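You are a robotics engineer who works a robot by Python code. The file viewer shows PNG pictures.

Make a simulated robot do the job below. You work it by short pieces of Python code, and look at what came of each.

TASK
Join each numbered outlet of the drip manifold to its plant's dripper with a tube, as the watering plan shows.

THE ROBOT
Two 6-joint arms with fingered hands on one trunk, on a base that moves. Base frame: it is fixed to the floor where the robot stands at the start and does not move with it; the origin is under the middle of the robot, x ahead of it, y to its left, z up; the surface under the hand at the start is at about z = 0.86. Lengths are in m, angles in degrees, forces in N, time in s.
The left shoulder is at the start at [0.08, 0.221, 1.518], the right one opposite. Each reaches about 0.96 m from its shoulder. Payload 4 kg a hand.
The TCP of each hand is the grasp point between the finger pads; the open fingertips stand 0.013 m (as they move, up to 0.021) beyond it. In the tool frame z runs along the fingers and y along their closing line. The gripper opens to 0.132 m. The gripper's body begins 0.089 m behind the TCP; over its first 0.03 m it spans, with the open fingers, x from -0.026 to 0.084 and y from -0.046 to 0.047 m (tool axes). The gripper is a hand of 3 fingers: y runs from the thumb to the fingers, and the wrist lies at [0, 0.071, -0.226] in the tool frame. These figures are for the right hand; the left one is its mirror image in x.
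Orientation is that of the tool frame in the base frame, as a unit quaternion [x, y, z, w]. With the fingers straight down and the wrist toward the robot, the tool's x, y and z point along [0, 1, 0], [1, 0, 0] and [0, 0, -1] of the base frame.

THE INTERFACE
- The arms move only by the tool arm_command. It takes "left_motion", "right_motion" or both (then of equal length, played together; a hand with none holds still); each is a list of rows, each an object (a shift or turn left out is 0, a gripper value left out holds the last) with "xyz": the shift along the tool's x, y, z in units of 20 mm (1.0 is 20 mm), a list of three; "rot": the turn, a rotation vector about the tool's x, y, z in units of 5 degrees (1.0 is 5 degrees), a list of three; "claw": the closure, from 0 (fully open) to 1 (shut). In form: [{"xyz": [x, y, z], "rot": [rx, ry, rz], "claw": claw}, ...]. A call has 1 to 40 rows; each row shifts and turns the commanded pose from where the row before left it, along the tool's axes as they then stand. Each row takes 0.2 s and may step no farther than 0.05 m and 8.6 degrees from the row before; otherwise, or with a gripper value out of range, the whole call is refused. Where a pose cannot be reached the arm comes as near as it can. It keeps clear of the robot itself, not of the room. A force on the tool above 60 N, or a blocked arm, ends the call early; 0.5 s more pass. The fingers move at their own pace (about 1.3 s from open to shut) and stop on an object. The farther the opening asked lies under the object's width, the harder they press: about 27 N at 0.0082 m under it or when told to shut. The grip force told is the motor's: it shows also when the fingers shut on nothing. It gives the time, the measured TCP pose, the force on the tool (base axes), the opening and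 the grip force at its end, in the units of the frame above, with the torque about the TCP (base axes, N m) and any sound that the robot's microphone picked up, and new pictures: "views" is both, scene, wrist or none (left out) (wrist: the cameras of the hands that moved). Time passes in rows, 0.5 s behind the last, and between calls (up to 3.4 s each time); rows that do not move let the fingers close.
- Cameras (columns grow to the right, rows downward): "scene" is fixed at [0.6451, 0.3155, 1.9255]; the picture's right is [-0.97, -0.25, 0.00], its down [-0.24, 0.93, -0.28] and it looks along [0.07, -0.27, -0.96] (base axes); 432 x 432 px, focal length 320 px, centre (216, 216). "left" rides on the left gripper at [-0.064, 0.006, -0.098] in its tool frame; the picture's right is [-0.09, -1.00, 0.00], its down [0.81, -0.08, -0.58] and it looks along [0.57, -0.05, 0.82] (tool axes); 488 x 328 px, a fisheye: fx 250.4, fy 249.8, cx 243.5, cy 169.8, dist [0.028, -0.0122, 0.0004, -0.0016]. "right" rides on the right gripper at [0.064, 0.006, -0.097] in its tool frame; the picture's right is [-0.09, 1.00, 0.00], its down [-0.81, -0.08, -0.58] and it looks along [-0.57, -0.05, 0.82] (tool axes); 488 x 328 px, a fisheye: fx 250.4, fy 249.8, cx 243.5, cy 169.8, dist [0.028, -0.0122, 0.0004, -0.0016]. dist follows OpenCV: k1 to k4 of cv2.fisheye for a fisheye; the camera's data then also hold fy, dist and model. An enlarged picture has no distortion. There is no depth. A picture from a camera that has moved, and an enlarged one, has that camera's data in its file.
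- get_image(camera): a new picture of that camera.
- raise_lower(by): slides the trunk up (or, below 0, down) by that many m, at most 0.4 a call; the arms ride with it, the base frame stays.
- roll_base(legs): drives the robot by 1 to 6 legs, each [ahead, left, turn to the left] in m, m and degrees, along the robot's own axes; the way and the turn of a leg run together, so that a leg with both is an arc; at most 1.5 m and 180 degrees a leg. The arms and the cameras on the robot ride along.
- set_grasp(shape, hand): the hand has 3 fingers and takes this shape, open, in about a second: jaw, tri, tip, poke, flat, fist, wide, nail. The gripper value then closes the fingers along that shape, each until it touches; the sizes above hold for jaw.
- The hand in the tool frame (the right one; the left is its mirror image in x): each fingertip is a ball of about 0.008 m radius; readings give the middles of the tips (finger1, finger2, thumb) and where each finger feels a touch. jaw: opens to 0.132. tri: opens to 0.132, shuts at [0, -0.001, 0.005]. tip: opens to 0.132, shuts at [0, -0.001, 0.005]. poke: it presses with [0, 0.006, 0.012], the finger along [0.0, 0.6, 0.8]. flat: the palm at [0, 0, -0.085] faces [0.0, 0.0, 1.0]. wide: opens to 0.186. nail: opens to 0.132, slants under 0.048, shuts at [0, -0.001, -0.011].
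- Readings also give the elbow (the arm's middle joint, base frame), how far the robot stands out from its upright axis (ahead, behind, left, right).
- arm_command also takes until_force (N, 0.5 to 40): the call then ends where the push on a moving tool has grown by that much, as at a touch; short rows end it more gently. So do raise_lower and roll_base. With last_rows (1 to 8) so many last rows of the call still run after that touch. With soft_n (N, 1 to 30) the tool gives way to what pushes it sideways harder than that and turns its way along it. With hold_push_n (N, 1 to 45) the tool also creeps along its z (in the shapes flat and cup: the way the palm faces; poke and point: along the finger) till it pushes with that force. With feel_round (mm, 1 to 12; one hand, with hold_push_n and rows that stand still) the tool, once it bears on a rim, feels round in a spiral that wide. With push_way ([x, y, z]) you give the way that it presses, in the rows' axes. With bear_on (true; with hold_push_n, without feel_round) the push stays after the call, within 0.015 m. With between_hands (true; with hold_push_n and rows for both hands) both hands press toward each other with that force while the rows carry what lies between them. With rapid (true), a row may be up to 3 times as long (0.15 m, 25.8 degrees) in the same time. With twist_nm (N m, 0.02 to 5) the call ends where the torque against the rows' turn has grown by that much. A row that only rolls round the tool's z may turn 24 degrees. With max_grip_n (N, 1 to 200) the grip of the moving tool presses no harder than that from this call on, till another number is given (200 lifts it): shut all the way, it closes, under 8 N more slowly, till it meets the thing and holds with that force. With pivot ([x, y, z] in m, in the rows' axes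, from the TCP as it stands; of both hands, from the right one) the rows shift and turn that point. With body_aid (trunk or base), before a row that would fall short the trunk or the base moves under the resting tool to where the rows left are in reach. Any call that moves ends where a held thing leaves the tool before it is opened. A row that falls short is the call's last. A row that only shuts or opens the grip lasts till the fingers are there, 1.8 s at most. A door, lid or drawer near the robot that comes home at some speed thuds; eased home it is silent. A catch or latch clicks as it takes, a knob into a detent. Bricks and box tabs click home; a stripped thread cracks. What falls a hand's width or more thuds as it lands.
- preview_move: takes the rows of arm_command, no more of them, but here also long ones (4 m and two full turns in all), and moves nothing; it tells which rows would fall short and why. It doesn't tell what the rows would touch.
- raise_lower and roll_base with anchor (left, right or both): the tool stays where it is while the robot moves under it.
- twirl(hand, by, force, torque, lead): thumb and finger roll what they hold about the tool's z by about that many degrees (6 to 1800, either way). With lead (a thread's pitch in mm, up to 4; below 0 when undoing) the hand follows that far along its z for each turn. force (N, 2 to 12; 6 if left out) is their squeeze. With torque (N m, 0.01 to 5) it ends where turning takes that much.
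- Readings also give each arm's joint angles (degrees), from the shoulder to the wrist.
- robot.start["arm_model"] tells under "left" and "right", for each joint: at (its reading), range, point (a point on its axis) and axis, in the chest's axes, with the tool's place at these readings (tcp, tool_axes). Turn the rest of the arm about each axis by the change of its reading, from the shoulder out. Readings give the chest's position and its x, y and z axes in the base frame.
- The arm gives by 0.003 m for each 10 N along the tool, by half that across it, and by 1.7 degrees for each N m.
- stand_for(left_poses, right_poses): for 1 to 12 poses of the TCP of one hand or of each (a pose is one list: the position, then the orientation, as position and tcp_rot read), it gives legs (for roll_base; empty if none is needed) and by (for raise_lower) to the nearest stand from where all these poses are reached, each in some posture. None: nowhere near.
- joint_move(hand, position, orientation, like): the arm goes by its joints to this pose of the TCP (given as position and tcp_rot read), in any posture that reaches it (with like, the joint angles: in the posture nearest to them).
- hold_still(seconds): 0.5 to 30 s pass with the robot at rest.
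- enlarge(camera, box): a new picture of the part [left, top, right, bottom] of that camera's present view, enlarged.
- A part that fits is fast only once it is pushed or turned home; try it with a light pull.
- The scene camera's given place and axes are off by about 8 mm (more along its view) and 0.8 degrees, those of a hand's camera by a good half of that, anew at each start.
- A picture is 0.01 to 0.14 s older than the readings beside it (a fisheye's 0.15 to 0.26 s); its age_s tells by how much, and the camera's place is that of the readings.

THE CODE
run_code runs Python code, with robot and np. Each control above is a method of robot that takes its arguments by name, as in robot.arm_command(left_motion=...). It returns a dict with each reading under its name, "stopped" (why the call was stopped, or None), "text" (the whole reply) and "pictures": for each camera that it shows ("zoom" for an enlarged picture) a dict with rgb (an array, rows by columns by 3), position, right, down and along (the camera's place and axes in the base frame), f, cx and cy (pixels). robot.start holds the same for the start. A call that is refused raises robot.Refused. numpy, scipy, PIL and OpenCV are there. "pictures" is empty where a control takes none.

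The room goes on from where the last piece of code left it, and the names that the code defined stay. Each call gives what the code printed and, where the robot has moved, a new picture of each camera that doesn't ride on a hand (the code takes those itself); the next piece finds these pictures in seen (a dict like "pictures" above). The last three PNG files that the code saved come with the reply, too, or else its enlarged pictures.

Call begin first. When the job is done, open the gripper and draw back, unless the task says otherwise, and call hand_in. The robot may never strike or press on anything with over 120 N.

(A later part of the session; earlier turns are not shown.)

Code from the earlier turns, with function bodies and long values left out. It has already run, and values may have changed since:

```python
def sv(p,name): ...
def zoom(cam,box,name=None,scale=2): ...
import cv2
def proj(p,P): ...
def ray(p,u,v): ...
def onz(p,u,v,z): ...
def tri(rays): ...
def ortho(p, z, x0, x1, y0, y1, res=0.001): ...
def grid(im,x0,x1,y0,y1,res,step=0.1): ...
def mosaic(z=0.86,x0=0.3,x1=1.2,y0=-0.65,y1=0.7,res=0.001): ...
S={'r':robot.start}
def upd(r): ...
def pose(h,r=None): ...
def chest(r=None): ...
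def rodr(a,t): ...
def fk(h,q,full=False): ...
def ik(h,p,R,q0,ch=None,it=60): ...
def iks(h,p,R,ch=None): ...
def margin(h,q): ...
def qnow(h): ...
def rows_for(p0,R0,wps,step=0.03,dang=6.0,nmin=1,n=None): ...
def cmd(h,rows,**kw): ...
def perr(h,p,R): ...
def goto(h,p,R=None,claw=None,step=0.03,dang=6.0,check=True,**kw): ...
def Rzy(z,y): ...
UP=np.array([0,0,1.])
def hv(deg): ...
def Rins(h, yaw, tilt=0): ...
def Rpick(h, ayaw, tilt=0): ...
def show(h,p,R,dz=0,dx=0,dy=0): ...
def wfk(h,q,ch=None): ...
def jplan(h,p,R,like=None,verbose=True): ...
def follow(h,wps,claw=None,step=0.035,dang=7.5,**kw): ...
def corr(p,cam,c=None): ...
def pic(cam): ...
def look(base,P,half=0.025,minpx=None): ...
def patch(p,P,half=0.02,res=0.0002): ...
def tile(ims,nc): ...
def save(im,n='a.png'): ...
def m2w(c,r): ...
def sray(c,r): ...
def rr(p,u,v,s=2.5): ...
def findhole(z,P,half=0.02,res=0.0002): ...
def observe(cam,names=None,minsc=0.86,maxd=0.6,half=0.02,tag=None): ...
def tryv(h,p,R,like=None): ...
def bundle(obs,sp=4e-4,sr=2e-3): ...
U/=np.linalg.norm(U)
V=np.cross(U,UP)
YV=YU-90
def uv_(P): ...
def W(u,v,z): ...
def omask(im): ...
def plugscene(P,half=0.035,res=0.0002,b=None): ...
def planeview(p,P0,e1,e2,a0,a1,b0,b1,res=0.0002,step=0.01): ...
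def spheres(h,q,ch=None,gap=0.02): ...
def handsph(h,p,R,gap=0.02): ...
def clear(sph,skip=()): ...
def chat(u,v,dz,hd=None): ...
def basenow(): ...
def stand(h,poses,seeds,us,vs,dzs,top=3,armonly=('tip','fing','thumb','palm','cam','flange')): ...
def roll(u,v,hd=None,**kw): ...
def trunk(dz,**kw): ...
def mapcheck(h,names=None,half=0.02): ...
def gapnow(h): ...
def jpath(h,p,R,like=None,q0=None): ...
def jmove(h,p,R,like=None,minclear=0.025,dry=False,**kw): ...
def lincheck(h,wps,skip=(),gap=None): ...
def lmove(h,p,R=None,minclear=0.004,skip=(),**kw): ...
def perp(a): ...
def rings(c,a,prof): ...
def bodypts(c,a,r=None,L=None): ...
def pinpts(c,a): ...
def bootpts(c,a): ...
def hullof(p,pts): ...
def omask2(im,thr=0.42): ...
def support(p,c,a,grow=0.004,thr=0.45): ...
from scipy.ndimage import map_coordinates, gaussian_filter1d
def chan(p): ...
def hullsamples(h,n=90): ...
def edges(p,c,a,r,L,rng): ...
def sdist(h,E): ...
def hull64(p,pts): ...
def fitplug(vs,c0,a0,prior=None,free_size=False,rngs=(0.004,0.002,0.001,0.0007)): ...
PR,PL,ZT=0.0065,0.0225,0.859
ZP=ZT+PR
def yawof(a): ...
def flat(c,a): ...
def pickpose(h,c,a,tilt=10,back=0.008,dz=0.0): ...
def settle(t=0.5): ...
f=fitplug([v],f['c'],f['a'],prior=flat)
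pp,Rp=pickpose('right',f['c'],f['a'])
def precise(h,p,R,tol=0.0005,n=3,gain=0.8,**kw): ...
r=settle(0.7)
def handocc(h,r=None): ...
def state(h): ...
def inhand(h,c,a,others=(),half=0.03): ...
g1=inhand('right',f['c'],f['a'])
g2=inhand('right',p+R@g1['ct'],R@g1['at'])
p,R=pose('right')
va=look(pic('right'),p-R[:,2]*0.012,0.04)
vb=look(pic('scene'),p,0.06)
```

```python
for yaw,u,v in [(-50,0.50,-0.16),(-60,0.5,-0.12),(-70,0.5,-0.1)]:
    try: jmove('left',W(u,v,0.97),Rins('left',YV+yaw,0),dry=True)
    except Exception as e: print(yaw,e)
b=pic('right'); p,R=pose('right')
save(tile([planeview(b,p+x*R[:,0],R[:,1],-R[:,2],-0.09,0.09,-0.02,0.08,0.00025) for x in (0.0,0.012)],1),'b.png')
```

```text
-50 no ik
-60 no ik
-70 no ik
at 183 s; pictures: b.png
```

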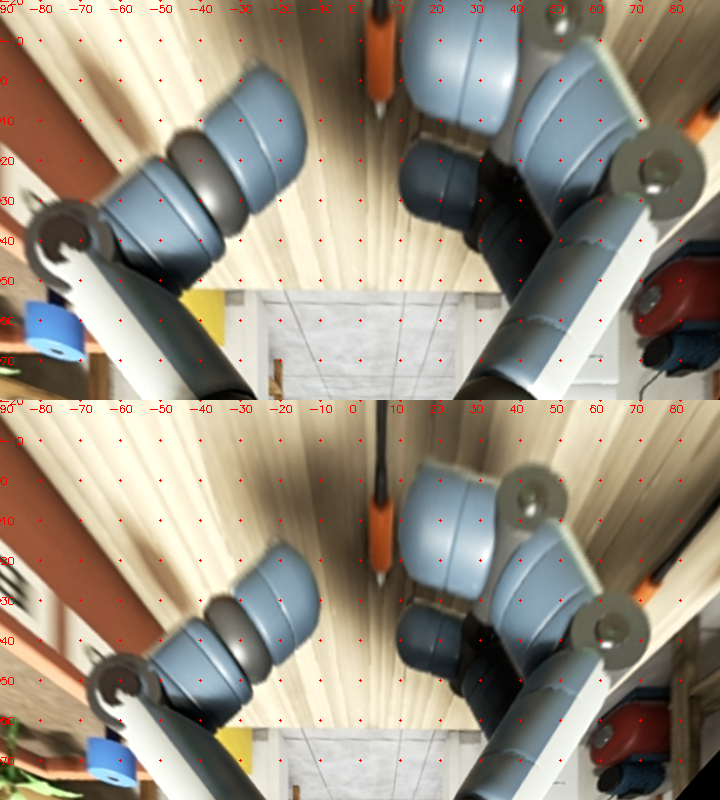

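```python
def handsph(h,p,R,gap=0.02,shape=None):
    sx=1 if h=='right' else -1; g=gap/2-0.01; shape=shape or S['r'][h+'_shape']
    if shape=='nail' and gap<0.05:
        L=[('tip',[0,-0.019-g,-0.011],0.008),('thumb',[0,-0.039-g*.8,-0.025],0.01),('thumb',[0,-0.059-g*.55,-0.042],0.011),('thumb',[0,-0.042-g*.3,-0.067],0.012)]
        for x in(-0.012,0.012): L+=[('tip',[x,0.018+g,-0.011],0.008),('fing',[x,0.04+g*.9,-0.013],0.009),('fing',[x,0.06+g*.55,-0.04],0.011),('fing',[x,0.046+g*.3,-0.064],0.011)]
    else:
        L=[('tip',[0,-0.018-g,0.004],0.008),('thumb',[0,-0.031-g*.8,-0.017],0.01),('thumb',[0,-0.044-g*.55,-0.038],0.012),('thumb',[0,-0.035-g*.3,-0.065],0.012)]
        for x in(-0.012,0.012): L+=[('tip',[x,0.018+g,0.005],0.008),('fing',[x,0.036+g*.9,-0.006],0.01),('fing',[x,0.05+g*.55,-0.035],0.011),('fing',[x,0.042+g*.3,-0.062],0.011)]
    L+=[('palm',[0,y,-0.115],0.033) for y in(-0.02,0.02)]+[('cam',[sx*0.072,0.006,-0.103],0.02),('flange',[0,0.022,-0.168],0.042)]
    return [(n,p+R@np.array(c),r) for n,c,r in L]
def findplug(cam,P,half=0.035,res=0.0002,b=None):
    b=b or pic(cam); z=look(b,P,half+0.005); im=patch(z,P,half,res); f_=im.astype(np.float32)
    m=((f_[...,0]-f_[...,2]>85)&(f_[...,0]>120)).astype(np.uint8); m=cv2.morphologyEx(m,cv2.MORPH_OPEN,np.ones((3,3))); m2=cv2.morphologyEx(m,cv2.MORPH_CLOSE,cv2.getStructuringElement(cv2.MORPH_ELLIPSE,(45,45)))
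    n,lab,st,ce=cv2.connectedComponentsWithStats(m2)
    c=[i for i in range(1,n) if 2000<st[i,4]<18000]
    if not c: save(im,'fail.png'); return None
    i=min(c,key=lambda i:np.linalg.norm(ce[i]-half/res)); pts=np.argwhere(lab==i)[:,::-1].astype(np.int32)
    hull=cv2.convexHull(pts); M=cv2.moments(hull); cc,rc=M['m10']/M['m00'],M['m01']/M['m00']
    ang=0.5*np.arctan2(2*M['mu11'],M['mu20']-M['mu02']); d=np.array([np.cos(ang),np.sin(ang)])
    X=np.array([P[0]+half-rc*res,P[1]+half-cc*res,P[2]]); a=np.array([-d[1],-d[0],0])
    g=z['rgb'].astype(np.float32).mean(-1)
    def dark(s):
        uv=proj(z,np.array([X+s*t*a for t in (0.018,0.021,0.024,0.027)])); return np.mean(map_coordinates(g,[uv[:,1],uv[:,0]],order=1,mode='nearest'))
    if dark(1)<dark(-1): a=-a
    return fitplug([z],X,a,prior=flat)
f=findplug('right',W(0.39,-0.065,ZP)); print(uv_(f['c']),yawof(f['a']),f['rms'])
def pickpose(h,c,a,tilt=0,back=0.008,hgt=0.0):
    R=Rpick(h,yawof(a),tilt); ah=hv(yawof(a)); m=c-ah*back; m[2]=ZT+0.0095+hgt
    return m+R[:,2]*0.011,R
pp,Rp=pickpose('right',f['c'],f['a'],6)
lmove('right',pp+UP*0.035,Rp); settle()
f=fitplug([look(pic('right'),f['c'],0.03)],f['c'],f['a'],prior=flat); print(uv_(f['c']),yawof(f['a']),f['rms'])
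pp,Rp=pickpose('right',f['c'],f['a'],6)
print(precise('right',pp+UP*0.008,Rp))
r=cmd('right',[{}]*8,hold_push_n=3,push_way=(Rp.T@-UP).tolist()); settle(); state('right'); print((pose('right')[0]-pp)*1000)
save(tile([f['ims'][0],look(pic('right'),f['c'],0.04)['rgb']],2))
```

```text
[ 0.3859 -0.0677  0.8655] 80.16202443658236 [(78, 0.0)]
[ 0.3854 -0.0684  0.8655] 80.13535899697962 [(77, 0.0)]
[-0.2427 -0.6984  0.4397]
right uvz [ 0.378  -0.0691  0.8595] gap 0.0236 grip 0.1 F [0.5, -0.56, 3.81] touch [[0.0161, 0.0155, -0.0031], None, [0.0052, -0.0196, -0.0022]] tips [[0.0119, 0.0198, -0.0101], [-0.0125, 0.0199, -0.0104], [-0.0001, -0.0209, -0.0109]]
[-0.7427 -0.3984  1.9397]
at 192 s; pictures: scene, a.png
```

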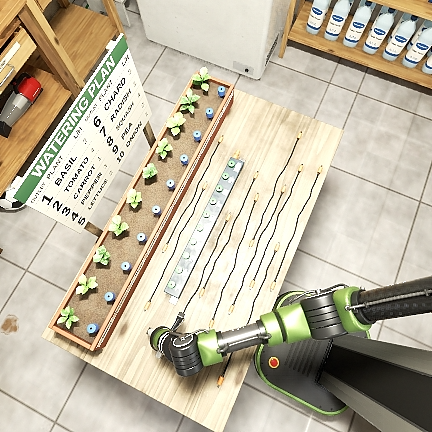

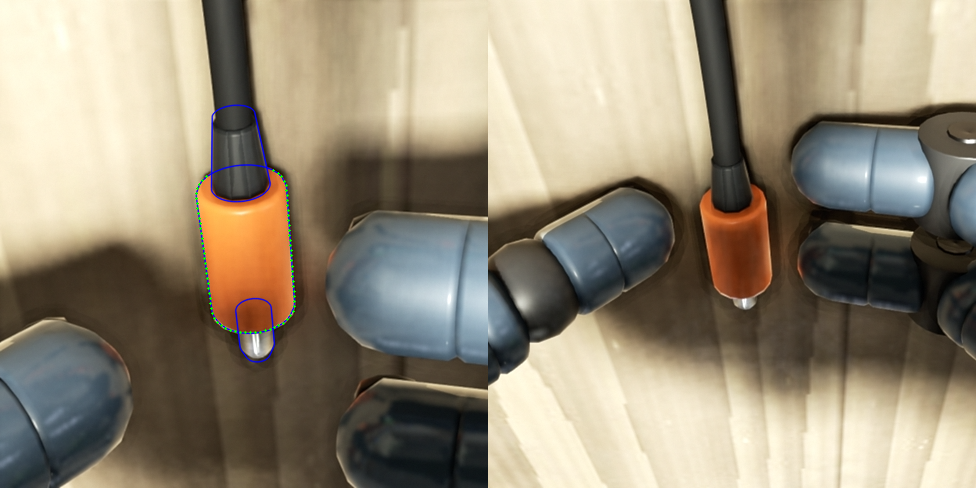

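```python
r=cmd('right',[{'claw':1.0}],hold_push_n=3,push_way=(Rp.T@-UP).tolist(),max_grip_n=5); settle(); state('right')
g1=inhand('right',f['c'],f['a'])
p,R=pose('right'); goto('right',p+UP*0.024,step=0.008); settle(1.0); state('right')
p,R=pose('right'); g2=inhand('right',p+R@g1['ct'],R@g1['at'])
save(cv2.resize(tile(g1['ims']+g2['ims'],2),None,fx=1.4,fy=1.4))
```

```text
right uvz [ 0.3783 -0.069   0.8593] gap 0.0066 grip 5.3 F [0.49, -0.27, 3.41] touch [[0.0111, 0.0037, -0.0096], [-0.0116, 0.0057, -0.0086], [0.0021, -0.0084, -0.007]] tips [[0.0118, 0.0103, -0.0114], [-0.0118, 0.011, -0.0106], [-0.0004, -0.0129, -0.012]]
plug in tool: c [-8.4167 -0.6789 -5.1854] a [-0.9983 -0.0397  0.0417] [(29, 0.06)]
right uvz [ 0.377  -0.0703  0.8802] gap 0.006 grip 5.4 F [0.04, 0.27, -0.12] touch [[0.0107, 0.0039, -0.0095], [-0.0106, 0.005, -0.0073], [0.0001, -0.0065, -0.009]] tips [[0.0118, 0.0103, -0.0114], [-0.0119, 0.0112, -0.01], [-0.0004, -0.0129, -0.012]]
plug in tool: c [-8.2463 -3.1405 -4.9793] a [-0.9969 -0.0781  0.0124] [(29, 0.04)]
at 195 s; pictures: scene, a.png
```

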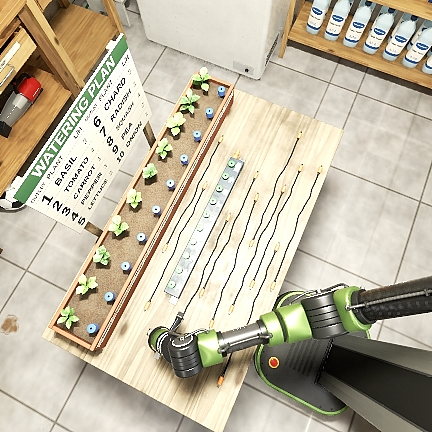

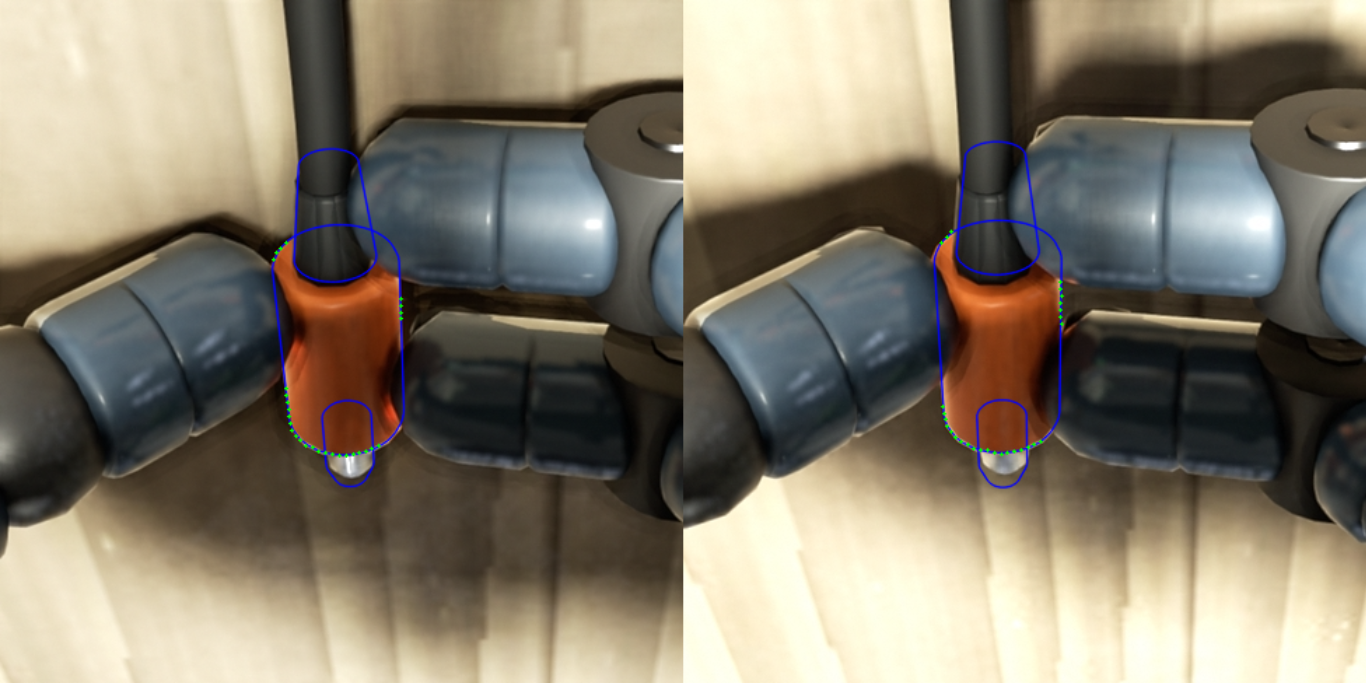

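```python
ims=[]
for N in (8,12,18,27):
    cmd('right',[{'claw':1.0},{}],max_grip_n=N); settle(1.5); state('right')
    p,R=pose('right'); v=look(pic('right'),p+R@g2['ct'],0.03); ims.append(v['rgb'])
    if gapnow('right')<0.004: break
save(tile(ims,2))
```

```text
right uvz [ 0.377  -0.0703  0.8802] gap 0.0059 grip 8.1 F [-0.06, -0.07, -0.23] touch [[0.0106, 0.0041, -0.0088], [-0.0104, 0.0048, -0.008], [0.0, -0.0059, -0.0089]] tips [[0.0118, 0.0103, -0.0114], [-0.012, 0.0112, -0.0099], [-0.0002, -0.0126, -0.0122]]
right uvz [ 0.377  -0.0703  0.8802] gap 0.0052 grip 5.2 F [0.04, -0.25, 0.03] touch [[0.0108, 0.0039, -0.0086], [-0.0106, 0.005, -0.008], [-0.0005, -0.0061, -0.0086]] tips [[0.0118, 0.0103, -0.0114], [-0.0121, 0.0108, -0.0101], [0.0, -0.0117, -0.0119]]
right uvz [ 0.377  -0.0703  0.8802] gap 0.0052 grip 5.1 F [-0.04, -0.22, -0.02] touch [[0.011, 0.0036, -0.0085], [-0.0109, 0.0044, -0.0084], [-0.0001, -0.0061, -0.0094]] tips [[0.0118, 0.0103, -0.0114], [-0.0121, 0.0108, -0.0101], [0.0, -0.0117, -0.0119]]
right uvz [ 0.377  -0.0703  0.8802] gap 0.0052 grip 5.2 F [0.0, -0.19, 0.19] touch [[0.0112, 0.0033, -0.0089], [-0.0113, 0.0052, -0.0084], [-0.0004, -0.0058, -0.0089]] tips [[0.0118, 0.0103, -0.0114], [-0.0121, 0.0108, -0.0101], [0.0, -0.0117, -0.0119]]
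at 203 s; pictures: scene, a.png
```

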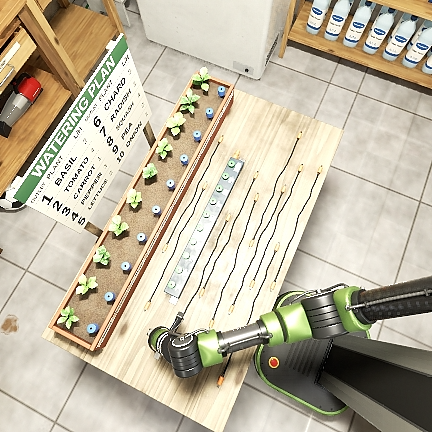

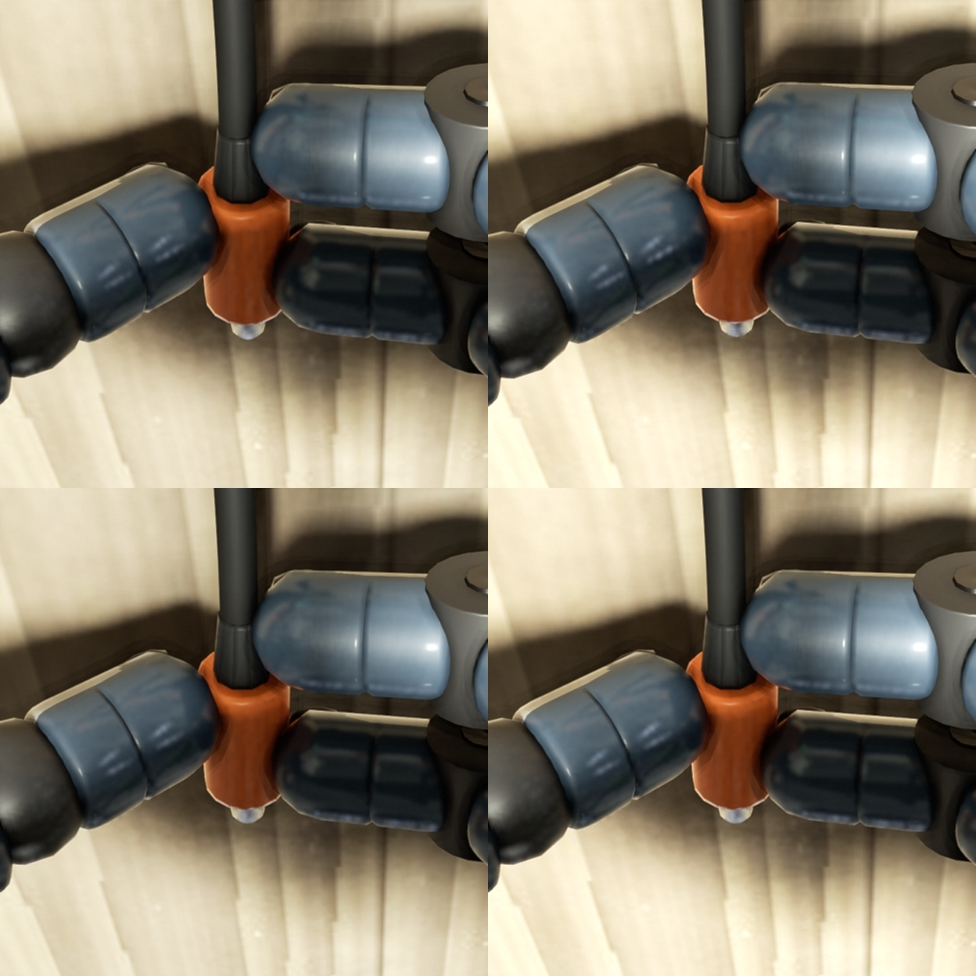

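```python
cmd('right',[{}],max_grip_n=6)
lmove('right',W(0.33,-0.09,1.02),step=0.012); settle(1.0); state('right')
sc=pic('scene'); z=look(sc,W(0.15,-0.08,0.93),0.28); save(cv2.resize(z['rgb'],None,fx=2,fy=2))
save(cv2.resize(np.hstack([pic('left')['rgb'],pic('right')['rgb']]),None,fx=1.5,fy=1.5),'b.png')
```

```text
right uvz [ 0.3292 -0.0893  1.021 ] gap 0.0051 grip 4.9 F [0.25, -0.03, -0.26] touch [[0.0113, 0.0036, -0.0087], [-0.0111, 0.005, -0.0078], [-0.0006, -0.0061, -0.0087]] tips [[0.0118, 0.0103, -0.0114], [-0.0121, 0.0108, -0.0101], [0.0, -0.0117, -0.0119]]
at 211 s; pictures: scene, a.png, b.png
```

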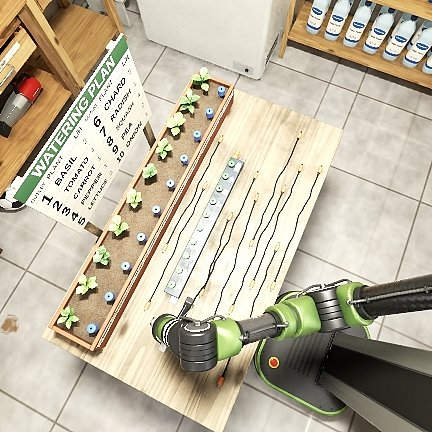

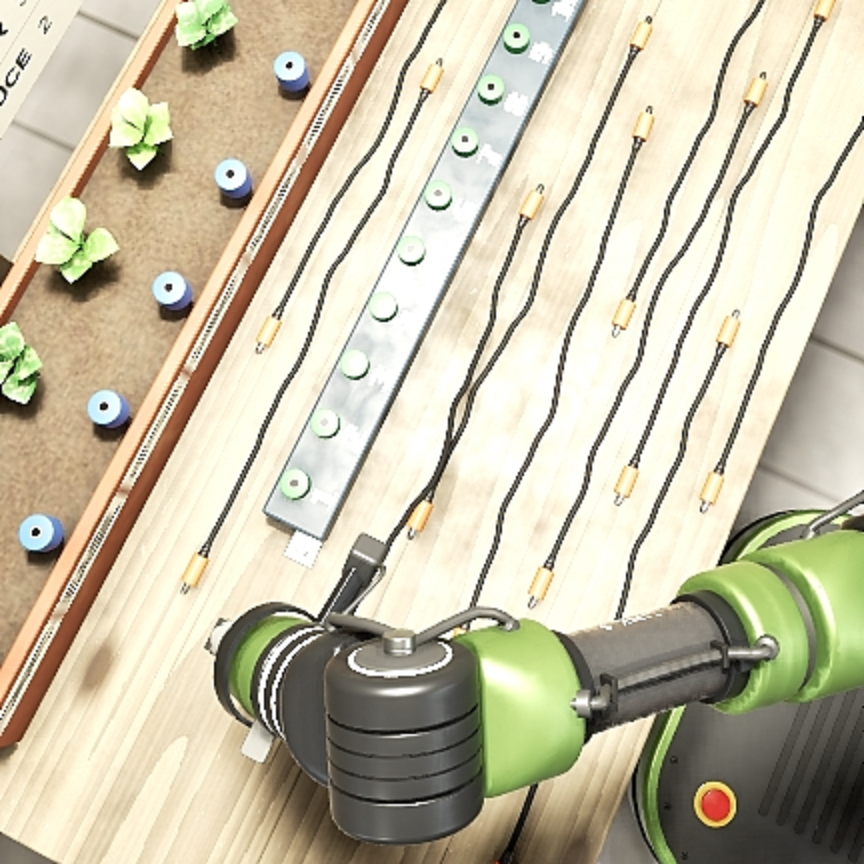

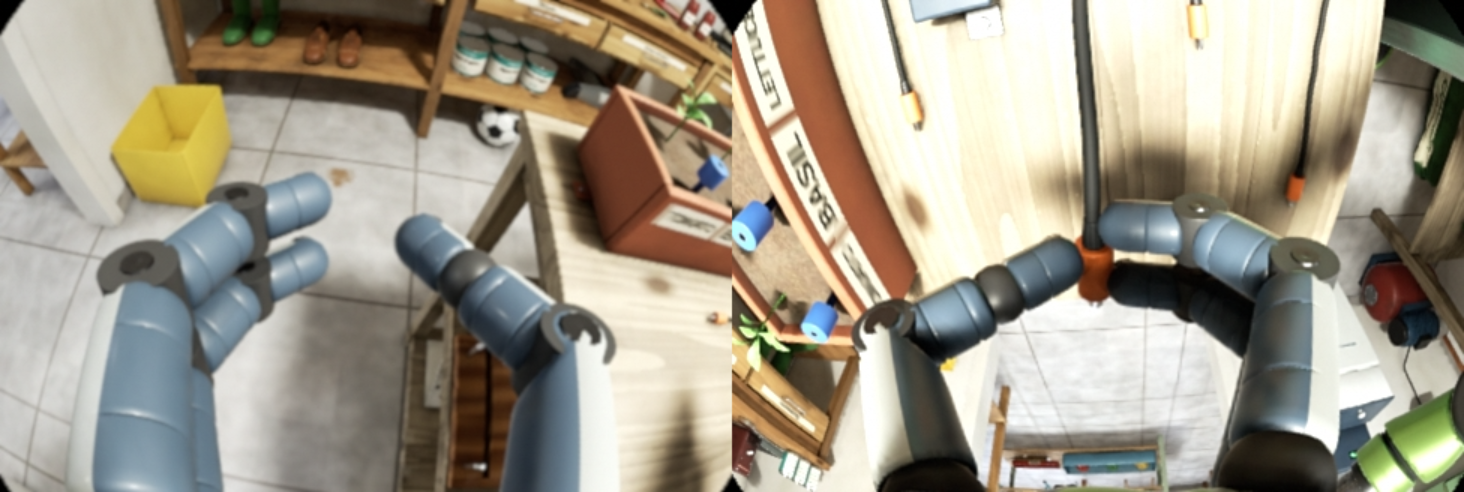

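```python
def tq(h,p,R,seed,ch):
    q,e=ik(h,p,R,seed,ch,it=40)
    return None if e>1e-3 else (np.round(q).astype(int).tolist(),round(margin(h,q)))
ch=chat(0,-0.68,0.05)
print('high Rins right')
for z in (1.25,1.33):
  for yaw,tilt in ((0,30),(30,30),(30,50),(45,20),(-20,50)):
    print(z,yaw,tilt,[tq('right',W(u,v,z),Rins('right',YV+yaw,tilt),[-10,30,80,50,-70,50],ch) for u,v in ((0,-0.05),(0.1,-0.05),(0,0.05))])
print('V poses right')
for z in (1.0,1.15,1.28):
  for yaw,tilt in ((20,20),(45,20),(70,20),(45,45),(70,45),(45,70)):
    print(z,yaw,tilt,[tq('right',W(u,v,z),Rpick('right',YV+yaw,tilt),[-20,35,60,-25,-65,-100],ch) for u,v in ((0,-0.05),(-0.1,-0.05),(0,0.05))])
```

```text
high Rins right
1.25 0 30 [([-23, 7, 118, 23, -60, 90], 29), ([-35, 14, 109, 10, -55, 101], 38), ([-18, 20, 99, 29, -57, 84], 48)]
1.25 30 30 [([-8, 12, 111, 58, -84, 60], 31), ([-21, 15, 106, 50, -74, 65], 41), ([-7, 26, 90, 60, -81, 53], 34)]
1.25 30 50 [([-11, 23, 106, 51, -100, 79], 15), ([-22, 26, 100, 45, -92, 83], 23), ([-9, 36, 84, 51, -95, 70], 20)]
1.25 45 20 [([-3, 14, 102, 74, -91, 39], 24), ([-15, 16, 99, 68, -80, 42], 35), ([-2, 29, 79, 74, -90, 32], 25)]
1.25 -20 50 [([-28, 19, 112, 4, -77, 124], 35), ([-38, 26, 101, -5, -73, 132], 40), ([-23, 31, 93, 9, -70, 119], 45)]
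1.33 0 30 [([-23, 14, 124, 20, -73, 96], 23), ([-35, 20, 115, 9, -68, 103], 32), ([-18, 26, 105, 26, -68, 90], 42)]
1.33 30 30 [([-8, 19, 117, 57, -90, 71], 25), ([-21, 22, 112, 48, -82, 75], 33), ([-7, 31, 96, 59, -87, 63], 28)]
1.33 30 50 [([-11, 30, 110, 54, -107, 88], 8), ([-22, 33, 104, 46, -99, 91], 16), ([-9, 42, 87, 52, -101, 78], 14)]
1.33 45 20 [([-3, 19, 109, 74, -95, 51], 20), ([-15, 21, 106, 67, -85, 53], 30), ([-2, 33, 87, 74, -93, 43], 22)]
1.33 -20 50 [([-28, 27, 116, 4, -89, 124], 26), ([-38, 33, 105, -4, -84, 131], 31), ([-23, 37, 96, 8, -80, 120], 35)]
V poses right
1.0 20 20 [([-30, 23, 69, -43, -83, -71], 32), ([-20, 16, 80, -41, -79, -81], 36), ([-25, 44, 33, -45, -69, -64], 31)]
1.0 45 20 [([-26, 18, 76, -35, -66, -96], 49), ([-15, 12, 84, -28, -62, -107], 53), ([-22, 36, 47, -36, -55, -92], 45)]
1.0 70 20 [([-21, 17, 78, -16, -53, -127], 45), ([-9, 13, 84, -6, -53, -142], 30), ([-17, 35, 49, -16, -42, -128], 44)]
1.0 45 45 [([-22, 6, 84, -35, -41, -79], 63), ([-9, 2, 89, -20, -36, -99], 58), ([-18, 22, 61, -36, -34, -79], 59)]
1.0 70 45 [([-12, 9, 79, 12, -32, -137], 35), ([1, 8, 81, 29, -37, -158], 14), ([-10, 28, 53, 20, -25, -147], 25)]
1.0 45 70 [([-19, 2, 75, -82, -15, -17], 68), ([-3, -2, 78, -6, -2, -97], 64), ([-15, 19, 52, -108, -12, 8], 50)]
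1.15 20 20 [([-30, 26, 89, -44, -100, -87], 15), ([-20, 20, 99, -40, -97, -96], 18), ([-25, 41, 65, -42, -90, -83], 25)]
1.15 45 20 [([-26, 22, 96, -32, -86, -109], 29), ([-15, 17, 103, -25, -84, -119], 31), ([-22, 36, 73, -30, -76, -107], 39)]
1.15 70 20 [([-21, 21, 97, -13, -76, -134], 38), ([-9, 18, 103, -5, -77, -144], 28), ([-17, 35, 74, -11, -67, -135], 37)]
1.15 45 45 [([-22, 8, 106, -25, -63, -95], 41), ([-9, 4, 111, -13, -59, -109], 36), ([-18, 22, 86, -23, -56, -96], 59)]
1.15 70 45 [([-12, 11, 102, 8, -57, -131], 41), ([1, 10, 104, 20, -60, -145], 27), ([-10, 26, 80, 11, -50, -135], 37)]
1.15 45 70 [([-19, -1, 103, -30, -31, -72], 44), ([-3, -4, 107, 0, -27, -103], 40), ([-15, 13, 86, -26, -27, -76], 61)]
1.28 20 20 [([-30, 36, 98, -47, -113, -100], 2), ([-20, 31, 107, -43, -111, -109], 4), ([-25, 48, 74, -43, -102, -94], 13)]
1.28 45 20 [([-26, 32, 104, -32, -102, -118], 13), ([-15, 28, 111, -25, -101, -127], 14), ([-22, 44, 82, -29, -91, -116], 24)]
1.28 70 20 [([-21, 31, 105, -13, -94, -138], 21), ([-9, 28, 111, -5, -96, -146], 19), ([-17, 43, 83, -10, -83, -138], 32)]
1.28 45 45 [([-22, 18, 117, -23, -82, -104], 30), ([-9, 15, 122, -11, -81, -114], 25), ([-18, 30, 98, -20, -73, -104], 42)]
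1.28 70 45 [([-12, 20, 113, 7, -77, -128], 34), ([1, 19, 115, 18, -80, -138], 32), ([-10, 33, 92, 9, -68, -131], 41)]
1.28 45 70 [([-19, 4, 120, -20, -51, -86], 27), ([-3, 2, 123, 0, -50, -103], 24), ([-15, 18, 102, -16, -46, -89], 45)]
at 211 s; pictures: none, as the robot has not moved
```

```python
def both(name='b.png',s=1.5): save(cv2.resize(np.hstack([pic('left')['rgb'],pic('right')['rgb']]),None,fx=s,fy=s,interpolation=cv2.INTER_CUBIC),name)
roll(0.08,-0.68); trunk(0.05); state('right')
jmove('right',W(0.08,-0.08,1.25),Rins('right',YV+10,45),like=[-20,20,105,30,-80,85],dang=5,step=0.02)
state('right')
jmove('left',W(0.38,-0.16,1.10),Rins('left',YV-35,-5),like=[10,10,110,70,-80,30],claw=0.0)
settle(1.0); both()
```

```text
base [  0.078  -0.681  -0.1   -10.2  ]
right uvz [ 0.2132 -0.1223  1.1701] gap 0.0051 grip 4.6 F [-0.7, -0.4, -0.9] touch [[0.0116, 0.0045, -0.009], [-0.0115, 0.0046, -0.0069], [0.0, -0.0057, -0.0083]] tips [[0.0118, 0.0103, -0.0114], [-0.0121, 0.0108, -0.0101], [0.0, -0.0117, -0.0119]]
right [ -39   27   94  -19  -85 -145] -> [-18  12 120  35 -84  92] clear (0.2688, 'thumb', 'plants', 0.02) uvz range [ 0.08 -0.12  1.17] [ 0.27 -0.02  1.31]
STOP right stopped in row 19 (right hand): the held thing left the tool; the commanded pose is now the measured one
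follow err right [ 0.0209 11.5523]
right uvz [ 0.0842 -0.0631  1.2616] gap 0.0 grip 5.7 F [-0.2, -0.2, -0.2] touch None tips [[0.0117, 0.0063, -0.0114], [-0.0117, 0.0056, -0.011], [-0.0007, -0.0064, -0.0116]]
Traceback (most recent call last):
  File "code36", line 6, in <module>
    jmove('left',W(0.38,-0.16,1.10),Rins('left',YV-35,-5),like=[10,10,110,70,-80,30],claw=0.0)
    ~~~~~^^^^^^^^^^^^^^^^^^^^^^^^^^^^^^^^^^^^^^^^^^^^^^^^^^^^^^^^^^^^^^^^^^^^^^^^^^^^^^^^^^^^^
  File "code21", line 20, in jmove
    wps,q1,cl=jpath(h,p,R,like); Wp=np.array([uv_(w[0]) for w in wps])
              ~~~~~^^^^^^^^^^^^
  File "code21", line 9, in jpath
    if not sols: raise Exception('no ik')
                 ^^^^^^^^^^^^^^^^^^^^^^^^
Exception: no ik
at 232 s; pictures: scene
```

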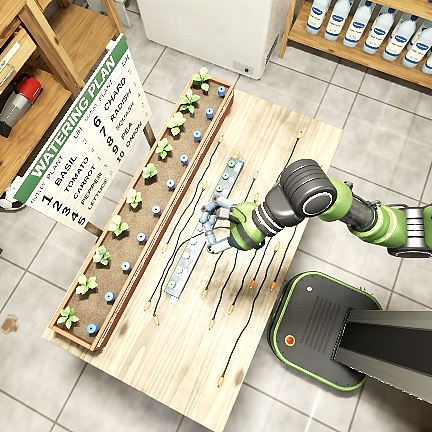

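```python
print([l for l in S['r']['text'].split('\n') if 'sound' in l.lower() or 'heard' in l.lower()])
save(cv2.resize(pic('right')['rgb'],None,fx=2,fy=2),'b.png')
jmove('right',W(-0.33,-0.14,1.2),Rins('right',YV+10,25),like=[30,10,100,70,-90,40])
def tmap(z=ZP,u0=-0.58,u1=0.58,v0=-0.34,v1=0.26,res=0.0008):
    acc=None
    for u in (30,135,240):
        for v in (55,145,235,325):
            p=corr(robot.enlarge(camera='scene',box=[u,v,u+107,v+107])['pictures']['zoom'],'scene')
            im=planeview(p,W(0,0,z),-U,-V,-u1,-u0,-v1,-v0,res,None)
            q=dict(p); q['rgb']=np.full_like(p['rgb'],255); m=planeview(q,W(0,0,z),-U,-V,-u1,-u0,-v1,-v0,res,None).min(-1)>250
            if acc is None: acc=np.zeros_like(im)
            acc[m]=im[m]
    for u in np.arange(np.ceil(u0*10)/10,u1,0.1):
        c=int(round((u1-u)/res)); cv2.putText(acc,'%.1f'%u,(c-12,14),0,0.45,(255,0,0),1)
        for v in np.arange(np.ceil(v0*10)/10,v1,0.1):
            r=int(round((v1-v)/res)); cv2.drawMarker(acc,(c,r),(255,0,0),0,6); cv2.putText(acc,'%.1f'%v,(2,r+4),0,0.45,(255,0,0),1)
    return acc
save(tmap())
```

```text
['heard: thud']
right [-19  12 120  32 -84  82] -> [  48    5  107   76 -106   35] clear (0.2565, 'fing', 'plants', 0.41) uvz range [-0.33 -0.14  1.2 ] [ 0.06 -0.04  1.25]
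at 250 s; pictures: scene, b.png, a.png
```

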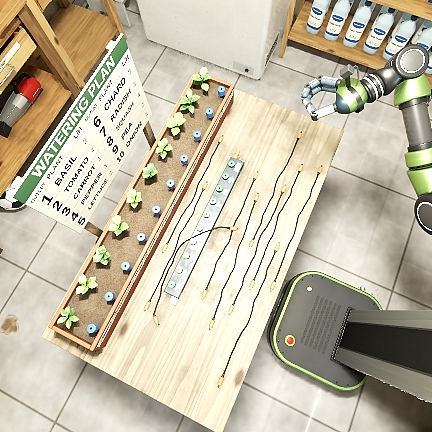

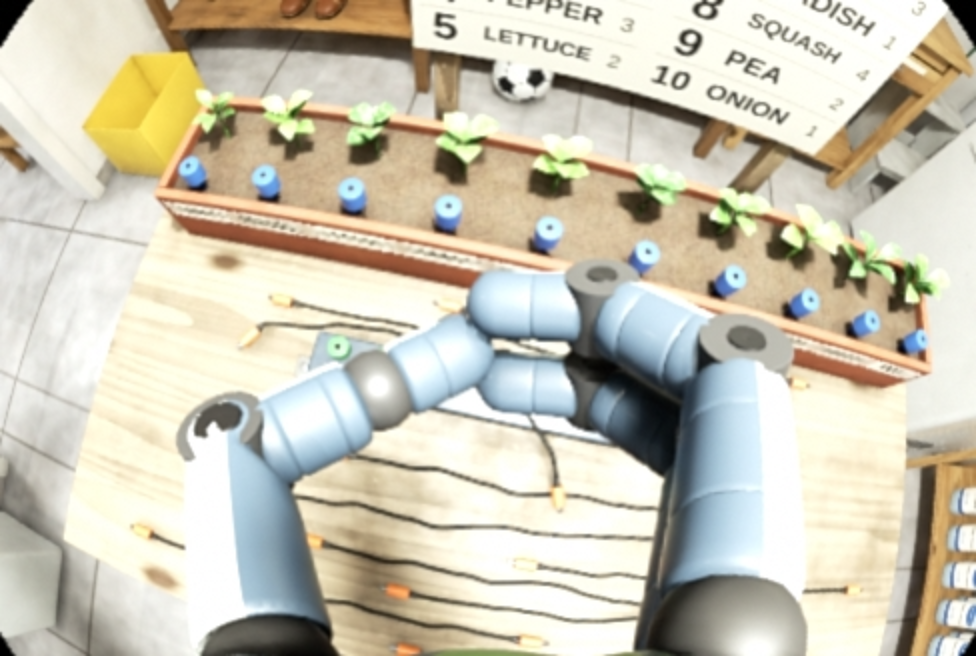

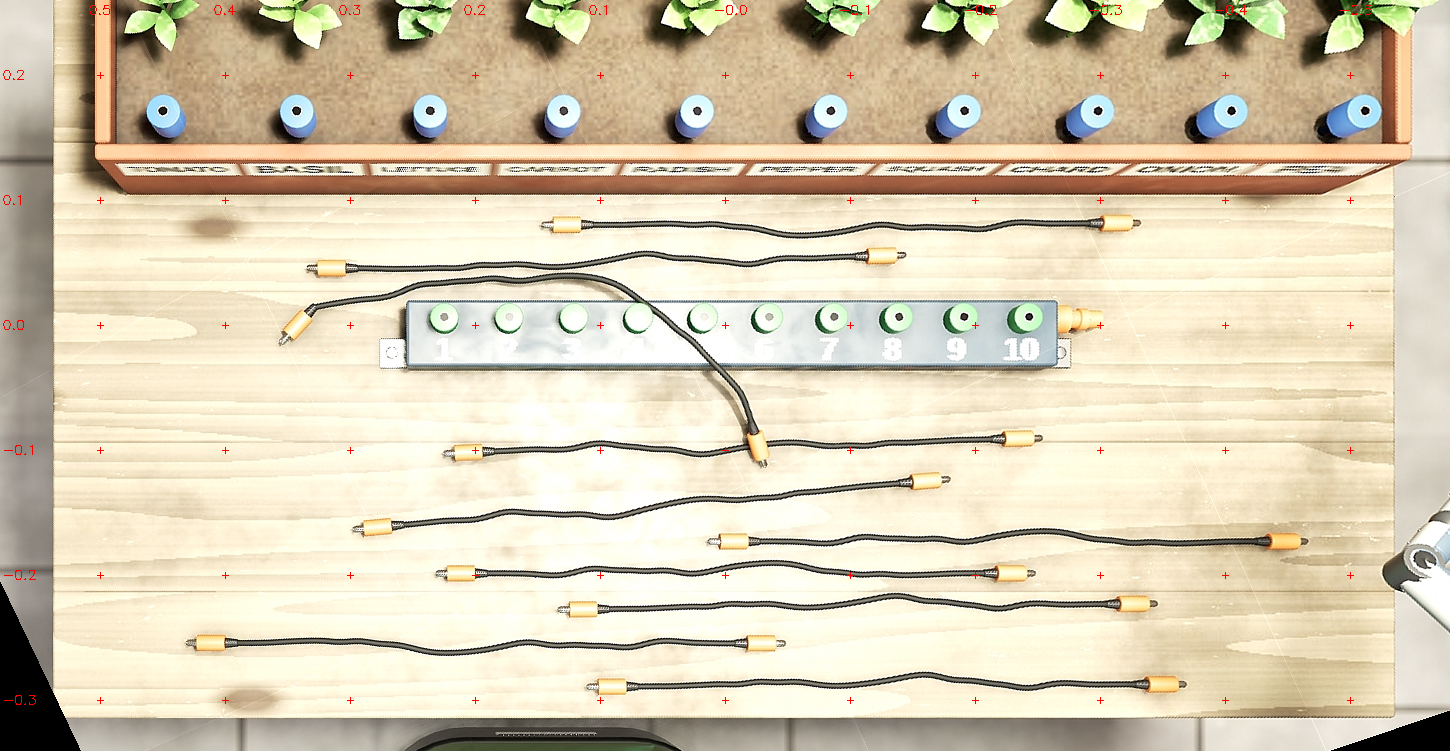

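```python
f=findplug('scene',W(0.343,-0.002,ZP)); print(uv_(f['c']),yawof(f['a'])-YV,f['rms'])
save(cv2.resize(f['ims'][0],None,fx=1.5,fy=1.5))
pp,Rp=pickpose('right',f['c'],f['a'],0)
print(clear(handsph('right',pp,Rp,0.024,'nail'),['table']))
for o in stand('right',[(pp,Rp),(pp+UP*0.1,Rp)],[[-40,40,50,-20,-60,-160]]*2,np.arange(-0.1,0.3,0.04),[-0.62,-0.66],[-0.05,-0.15,-0.25],4): print(o)
for o in stand('right',[(pp,Rp),(pp+UP*0.1,Rp)],[[-40,40,50,10,-60,160]]*2,np.arange(0.2,0.8,0.04),[-0.62,-0.66],[-0.05,-0.15,-0.25],4): print(o)
```

```text
[0.3422 0.0003 0.8655] 137.29342247680336 [(74, 0.05)]
(0.0167, 'fing', 'manifold')
(np.float64(38.8), np.float64(0.52), -0.66, -0.05, [array([  2.,  27.,  58.,  34., -61., 121.]), array([  2.,  26.,  77.,  30., -75., 131.])])
(37.7, np.float64(0.48), -0.66, -0.05, [array([ -3.,  27.,  58.,  32., -58., 125.]), array([ -3.,  26.,  76.,  28., -73., 134.])])
(37.6, np.float64(0.56), -0.66, -0.05, [array([  6.,  27.,  58.,  35., -63., 117.]), array([  6.,  26.,  76.,  32., -77., 127.])])
(36.5, np.float64(0.52), -0.62, -0.05, [array([  2.,  19.,  70.,  33., -64., 123.]), array([  2.,  19.,  86.,  30., -78., 132.])])
at 253 s; pictures: a.png
```

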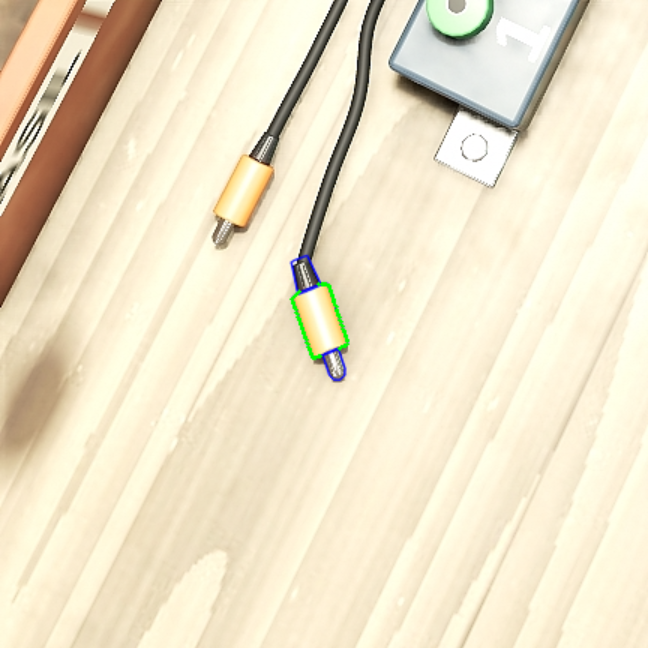

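```python
ch=chat(0,-0.68,0.05)
for z in (1.12,1.3,1.47):
  for yaw,tilt in ((0,90),(25,90),(45,90),(25,70),(45,70),(70,70)):
    print(z,yaw,tilt,[tq('right',W(u,v,z),Rpick('right',YV+yaw,tilt),[-20,20,100,-50,-60,-50],ch) for u,v in ((0,-0.1),(-0.15,-0.1),(-0.15,0.0))])
def B(a,l,z):
    x,y,hd=S['r']['robot x, y, heading']; return np.array([x,y,0])+a*hv(hd)+l*hv(hd+90)+z*UP
def sg(h): return 1 if h=='right' else -1
def other(h): return 'left' if h=='right' else 'right'
def parkpose(h):
    hd=S['r']['robot x, y, heading'][2]; return B(0.52,-sg(h)*0.36,S['r']['chest position'][2]-0.27),Rins(h,hd-sg(h)*5,10)
QPARK=[35,0,115,60,-80,50]
for h in('left','right'): jmove(h,*parkpose(h),like=QPARK,dry=True)
```

```text
1.12 0 90 [([-47, 4, 79, -90, -87, 7], 28), ([-27, -10, 94, -92, -67, 6], 48), ([-21, 4, 79, -94, -61, 8], 54)]
1.12 25 90 [([-35, -7, 91, -95, -51, 7], 56), ([-8, -16, 99, -105, -24, 16], 48), ([-6, -1, 85, -105, -22, 16], 59)]
1.12 45 90 [([-21, -10, 94, -110, -17, 20], 53), ([8, -12, 96, -64, 14, -26], 51), ([6, 3, 81, -59, 12, -31], 66)]
1.12 25 70 [([-35, -6, 104, -66, -56, -33], 43), ([-9, -15, 112, -50, -34, -51], 35), ([-7, 0, 97, -46, -32, -55], 50)]
1.12 45 70 [([-22, -9, 106, -40, -29, -62], 41), ([6, -12, 109, 21, -24, -125], 38), ([4, 3, 93, 19, -23, -122], 50)]
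1.12 70 70 [([-7, -3, 100, 43, -31, -148], 24), ([16, -1, 98, 63, -49, -170], 2), ([13, 14, 79, 64, -45, -172], 0)]
1.3 0 90 [([-47, 5, 108, -89, -87, -23], 28), ([-27, -8, 123, -80, -69, -26], 24), ([-21, 5, 108, -77, -63, -26], 39)]
1.3 25 90 [([-35, -6, 120, -71, -55, -31], 27), ([-8, -15, 129, -47, -33, -48], 18), ([-6, 0, 114, -43, -32, -51], 33)]
1.3 45 90 [([-21, -8, 123, -34, -29, -59], 24), ([8, -11, 125, 28, -27, -116], 22), ([6, 4, 110, 25, -26, -113], 37)]
1.3 25 70 [([-35, 2, 127, -53, -72, -63], 20), ([-9, -7, 136, -29, -59, -80], 11), ([-7, 7, 120, -28, -57, -81], 27)]
1.3 45 70 [([-22, -1, 129, -22, -57, -86], 18), ([6, -4, 133, 10, -55, -112], 14), ([4, 10, 116, 9, -52, -111], 31)]
1.3 70 70 [([-7, 5, 123, 25, -56, -123], 24), ([16, 7, 121, 47, -67, -140], 26), ([13, 20, 102, 46, -61, -143], 29)]
1.47 0 90 [([-47, 19, 122, -87, -88, -51], 25), ([-27, 8, 139, -71, -78, -59], 8), ([-21, 19, 122, -66, -72, -55], 25)]
1.47 25 90 [([-35, 10, 136, -56, -69, -63], 11), ([-8, 3, 145, -27, -62, -77], 2), ([-6, 15, 128, -26, -56, -75], 19)]
1.47 45 90 [([-21, 9, 138, -19, -58, -80], 9), ([8, 6, 141, 15, -59, -98], 6), ([6, 18, 124, 13, -53, -98], 23)]
1.47 25 70 [([-35, 24, 136, -49, -92, -87], 11), ([-9, 19, 146, -25, -92, -97], 1), ([-7, 27, 128, -23, -83, -93], 19)]
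1.47 45 70 [([-22, 22, 139, -18, -87, -97], 8), ([6, 21, 143, 8, -89, -106], 4), ([4, 29, 124, 7, -79, -107], 23)]
1.47 70 70 [([-7, 26, 131, 20, -84, -111], 16), ([16, 27, 129, 42, -88, -120], 18), ([13, 36, 110, 40, -79, -125], 36)]
left [ 47  16  88  71 -90  32] -> [ 41 -10 132  76 -83  39] clear (0.2657, 'tip', 'plants', 0.09) uvz range [ 0.44 -0.16  1.18] [ 0.59 -0.07  1.3 ]
right [  48    5  107   76 -107   35] -> [ 43  -9 131  77 -84  39] clear (0.315, 'tip', 'manifold', 0.17) uvz range [-0.32 -0.16  1.21] [-0.28 -0.14  1.3 ]
at 253 s; pictures: none, as the robot has not moved
```

```python
jmove('left',B(0.45,0.55,1.3),Rins('left',YV+65,0),like=[50,0,120,0,-50,100],claw=0.0); settle()
pl=pic('left')
jmove('right',B(0.45,-0.55,1.3),Rins('right',YV-65,0),like=[50,0,120,0,-50,100]); settle()
pr=pic('right')
both('a.png')
save(np.hstack([planeview(pl,W(0,0,0),-U,-V,-2.2,-0.3,-1.2,1.5,0.003,None),planeview(pr,W(0,0,0),-U,-V,0.3,2.2,-1.2,1.5,0.003,None)]),'b.png')
for h in('left','right'): jmove(h,*parkpose(h),like=QPARK)
```

```text
left [ 47  16  88  71 -90  32] -> [ 35 -17 130  25 -25  67] clear (0.2643, 'tip', 'plants', 0.06) uvz range [ 0.61 -0.23  1.16] [ 0.64 -0.06  1.3 ]
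right [  48    5  107   76 -107   35] -> [ 37 -16 129  28 -26  64] clear (0.2943, 'tip', 'manifold', 0.19) uvz range [-0.47 -0.23  1.18] [-0.34 -0.13  1.3 ]
left [ 36 -17 130  27 -26  65] -> [ 41 -10 131  76 -83  39] clear (0.3446, 'tip', 'plants', 0.6) uvz range [ 0.44 -0.23  1.27] [ 0.62 -0.16  1.3 ]
right [ 37 -16 130  28 -26  64] -> [ 42  -9 130  77 -84  39] clear (0.3594, 'elbow', 'table', 1.0) uvz range [-0.47 -0.22  1.27] [-0.28 -0.16  1.3 ]
at 277 s; pictures: scene, a.png, b.png
```

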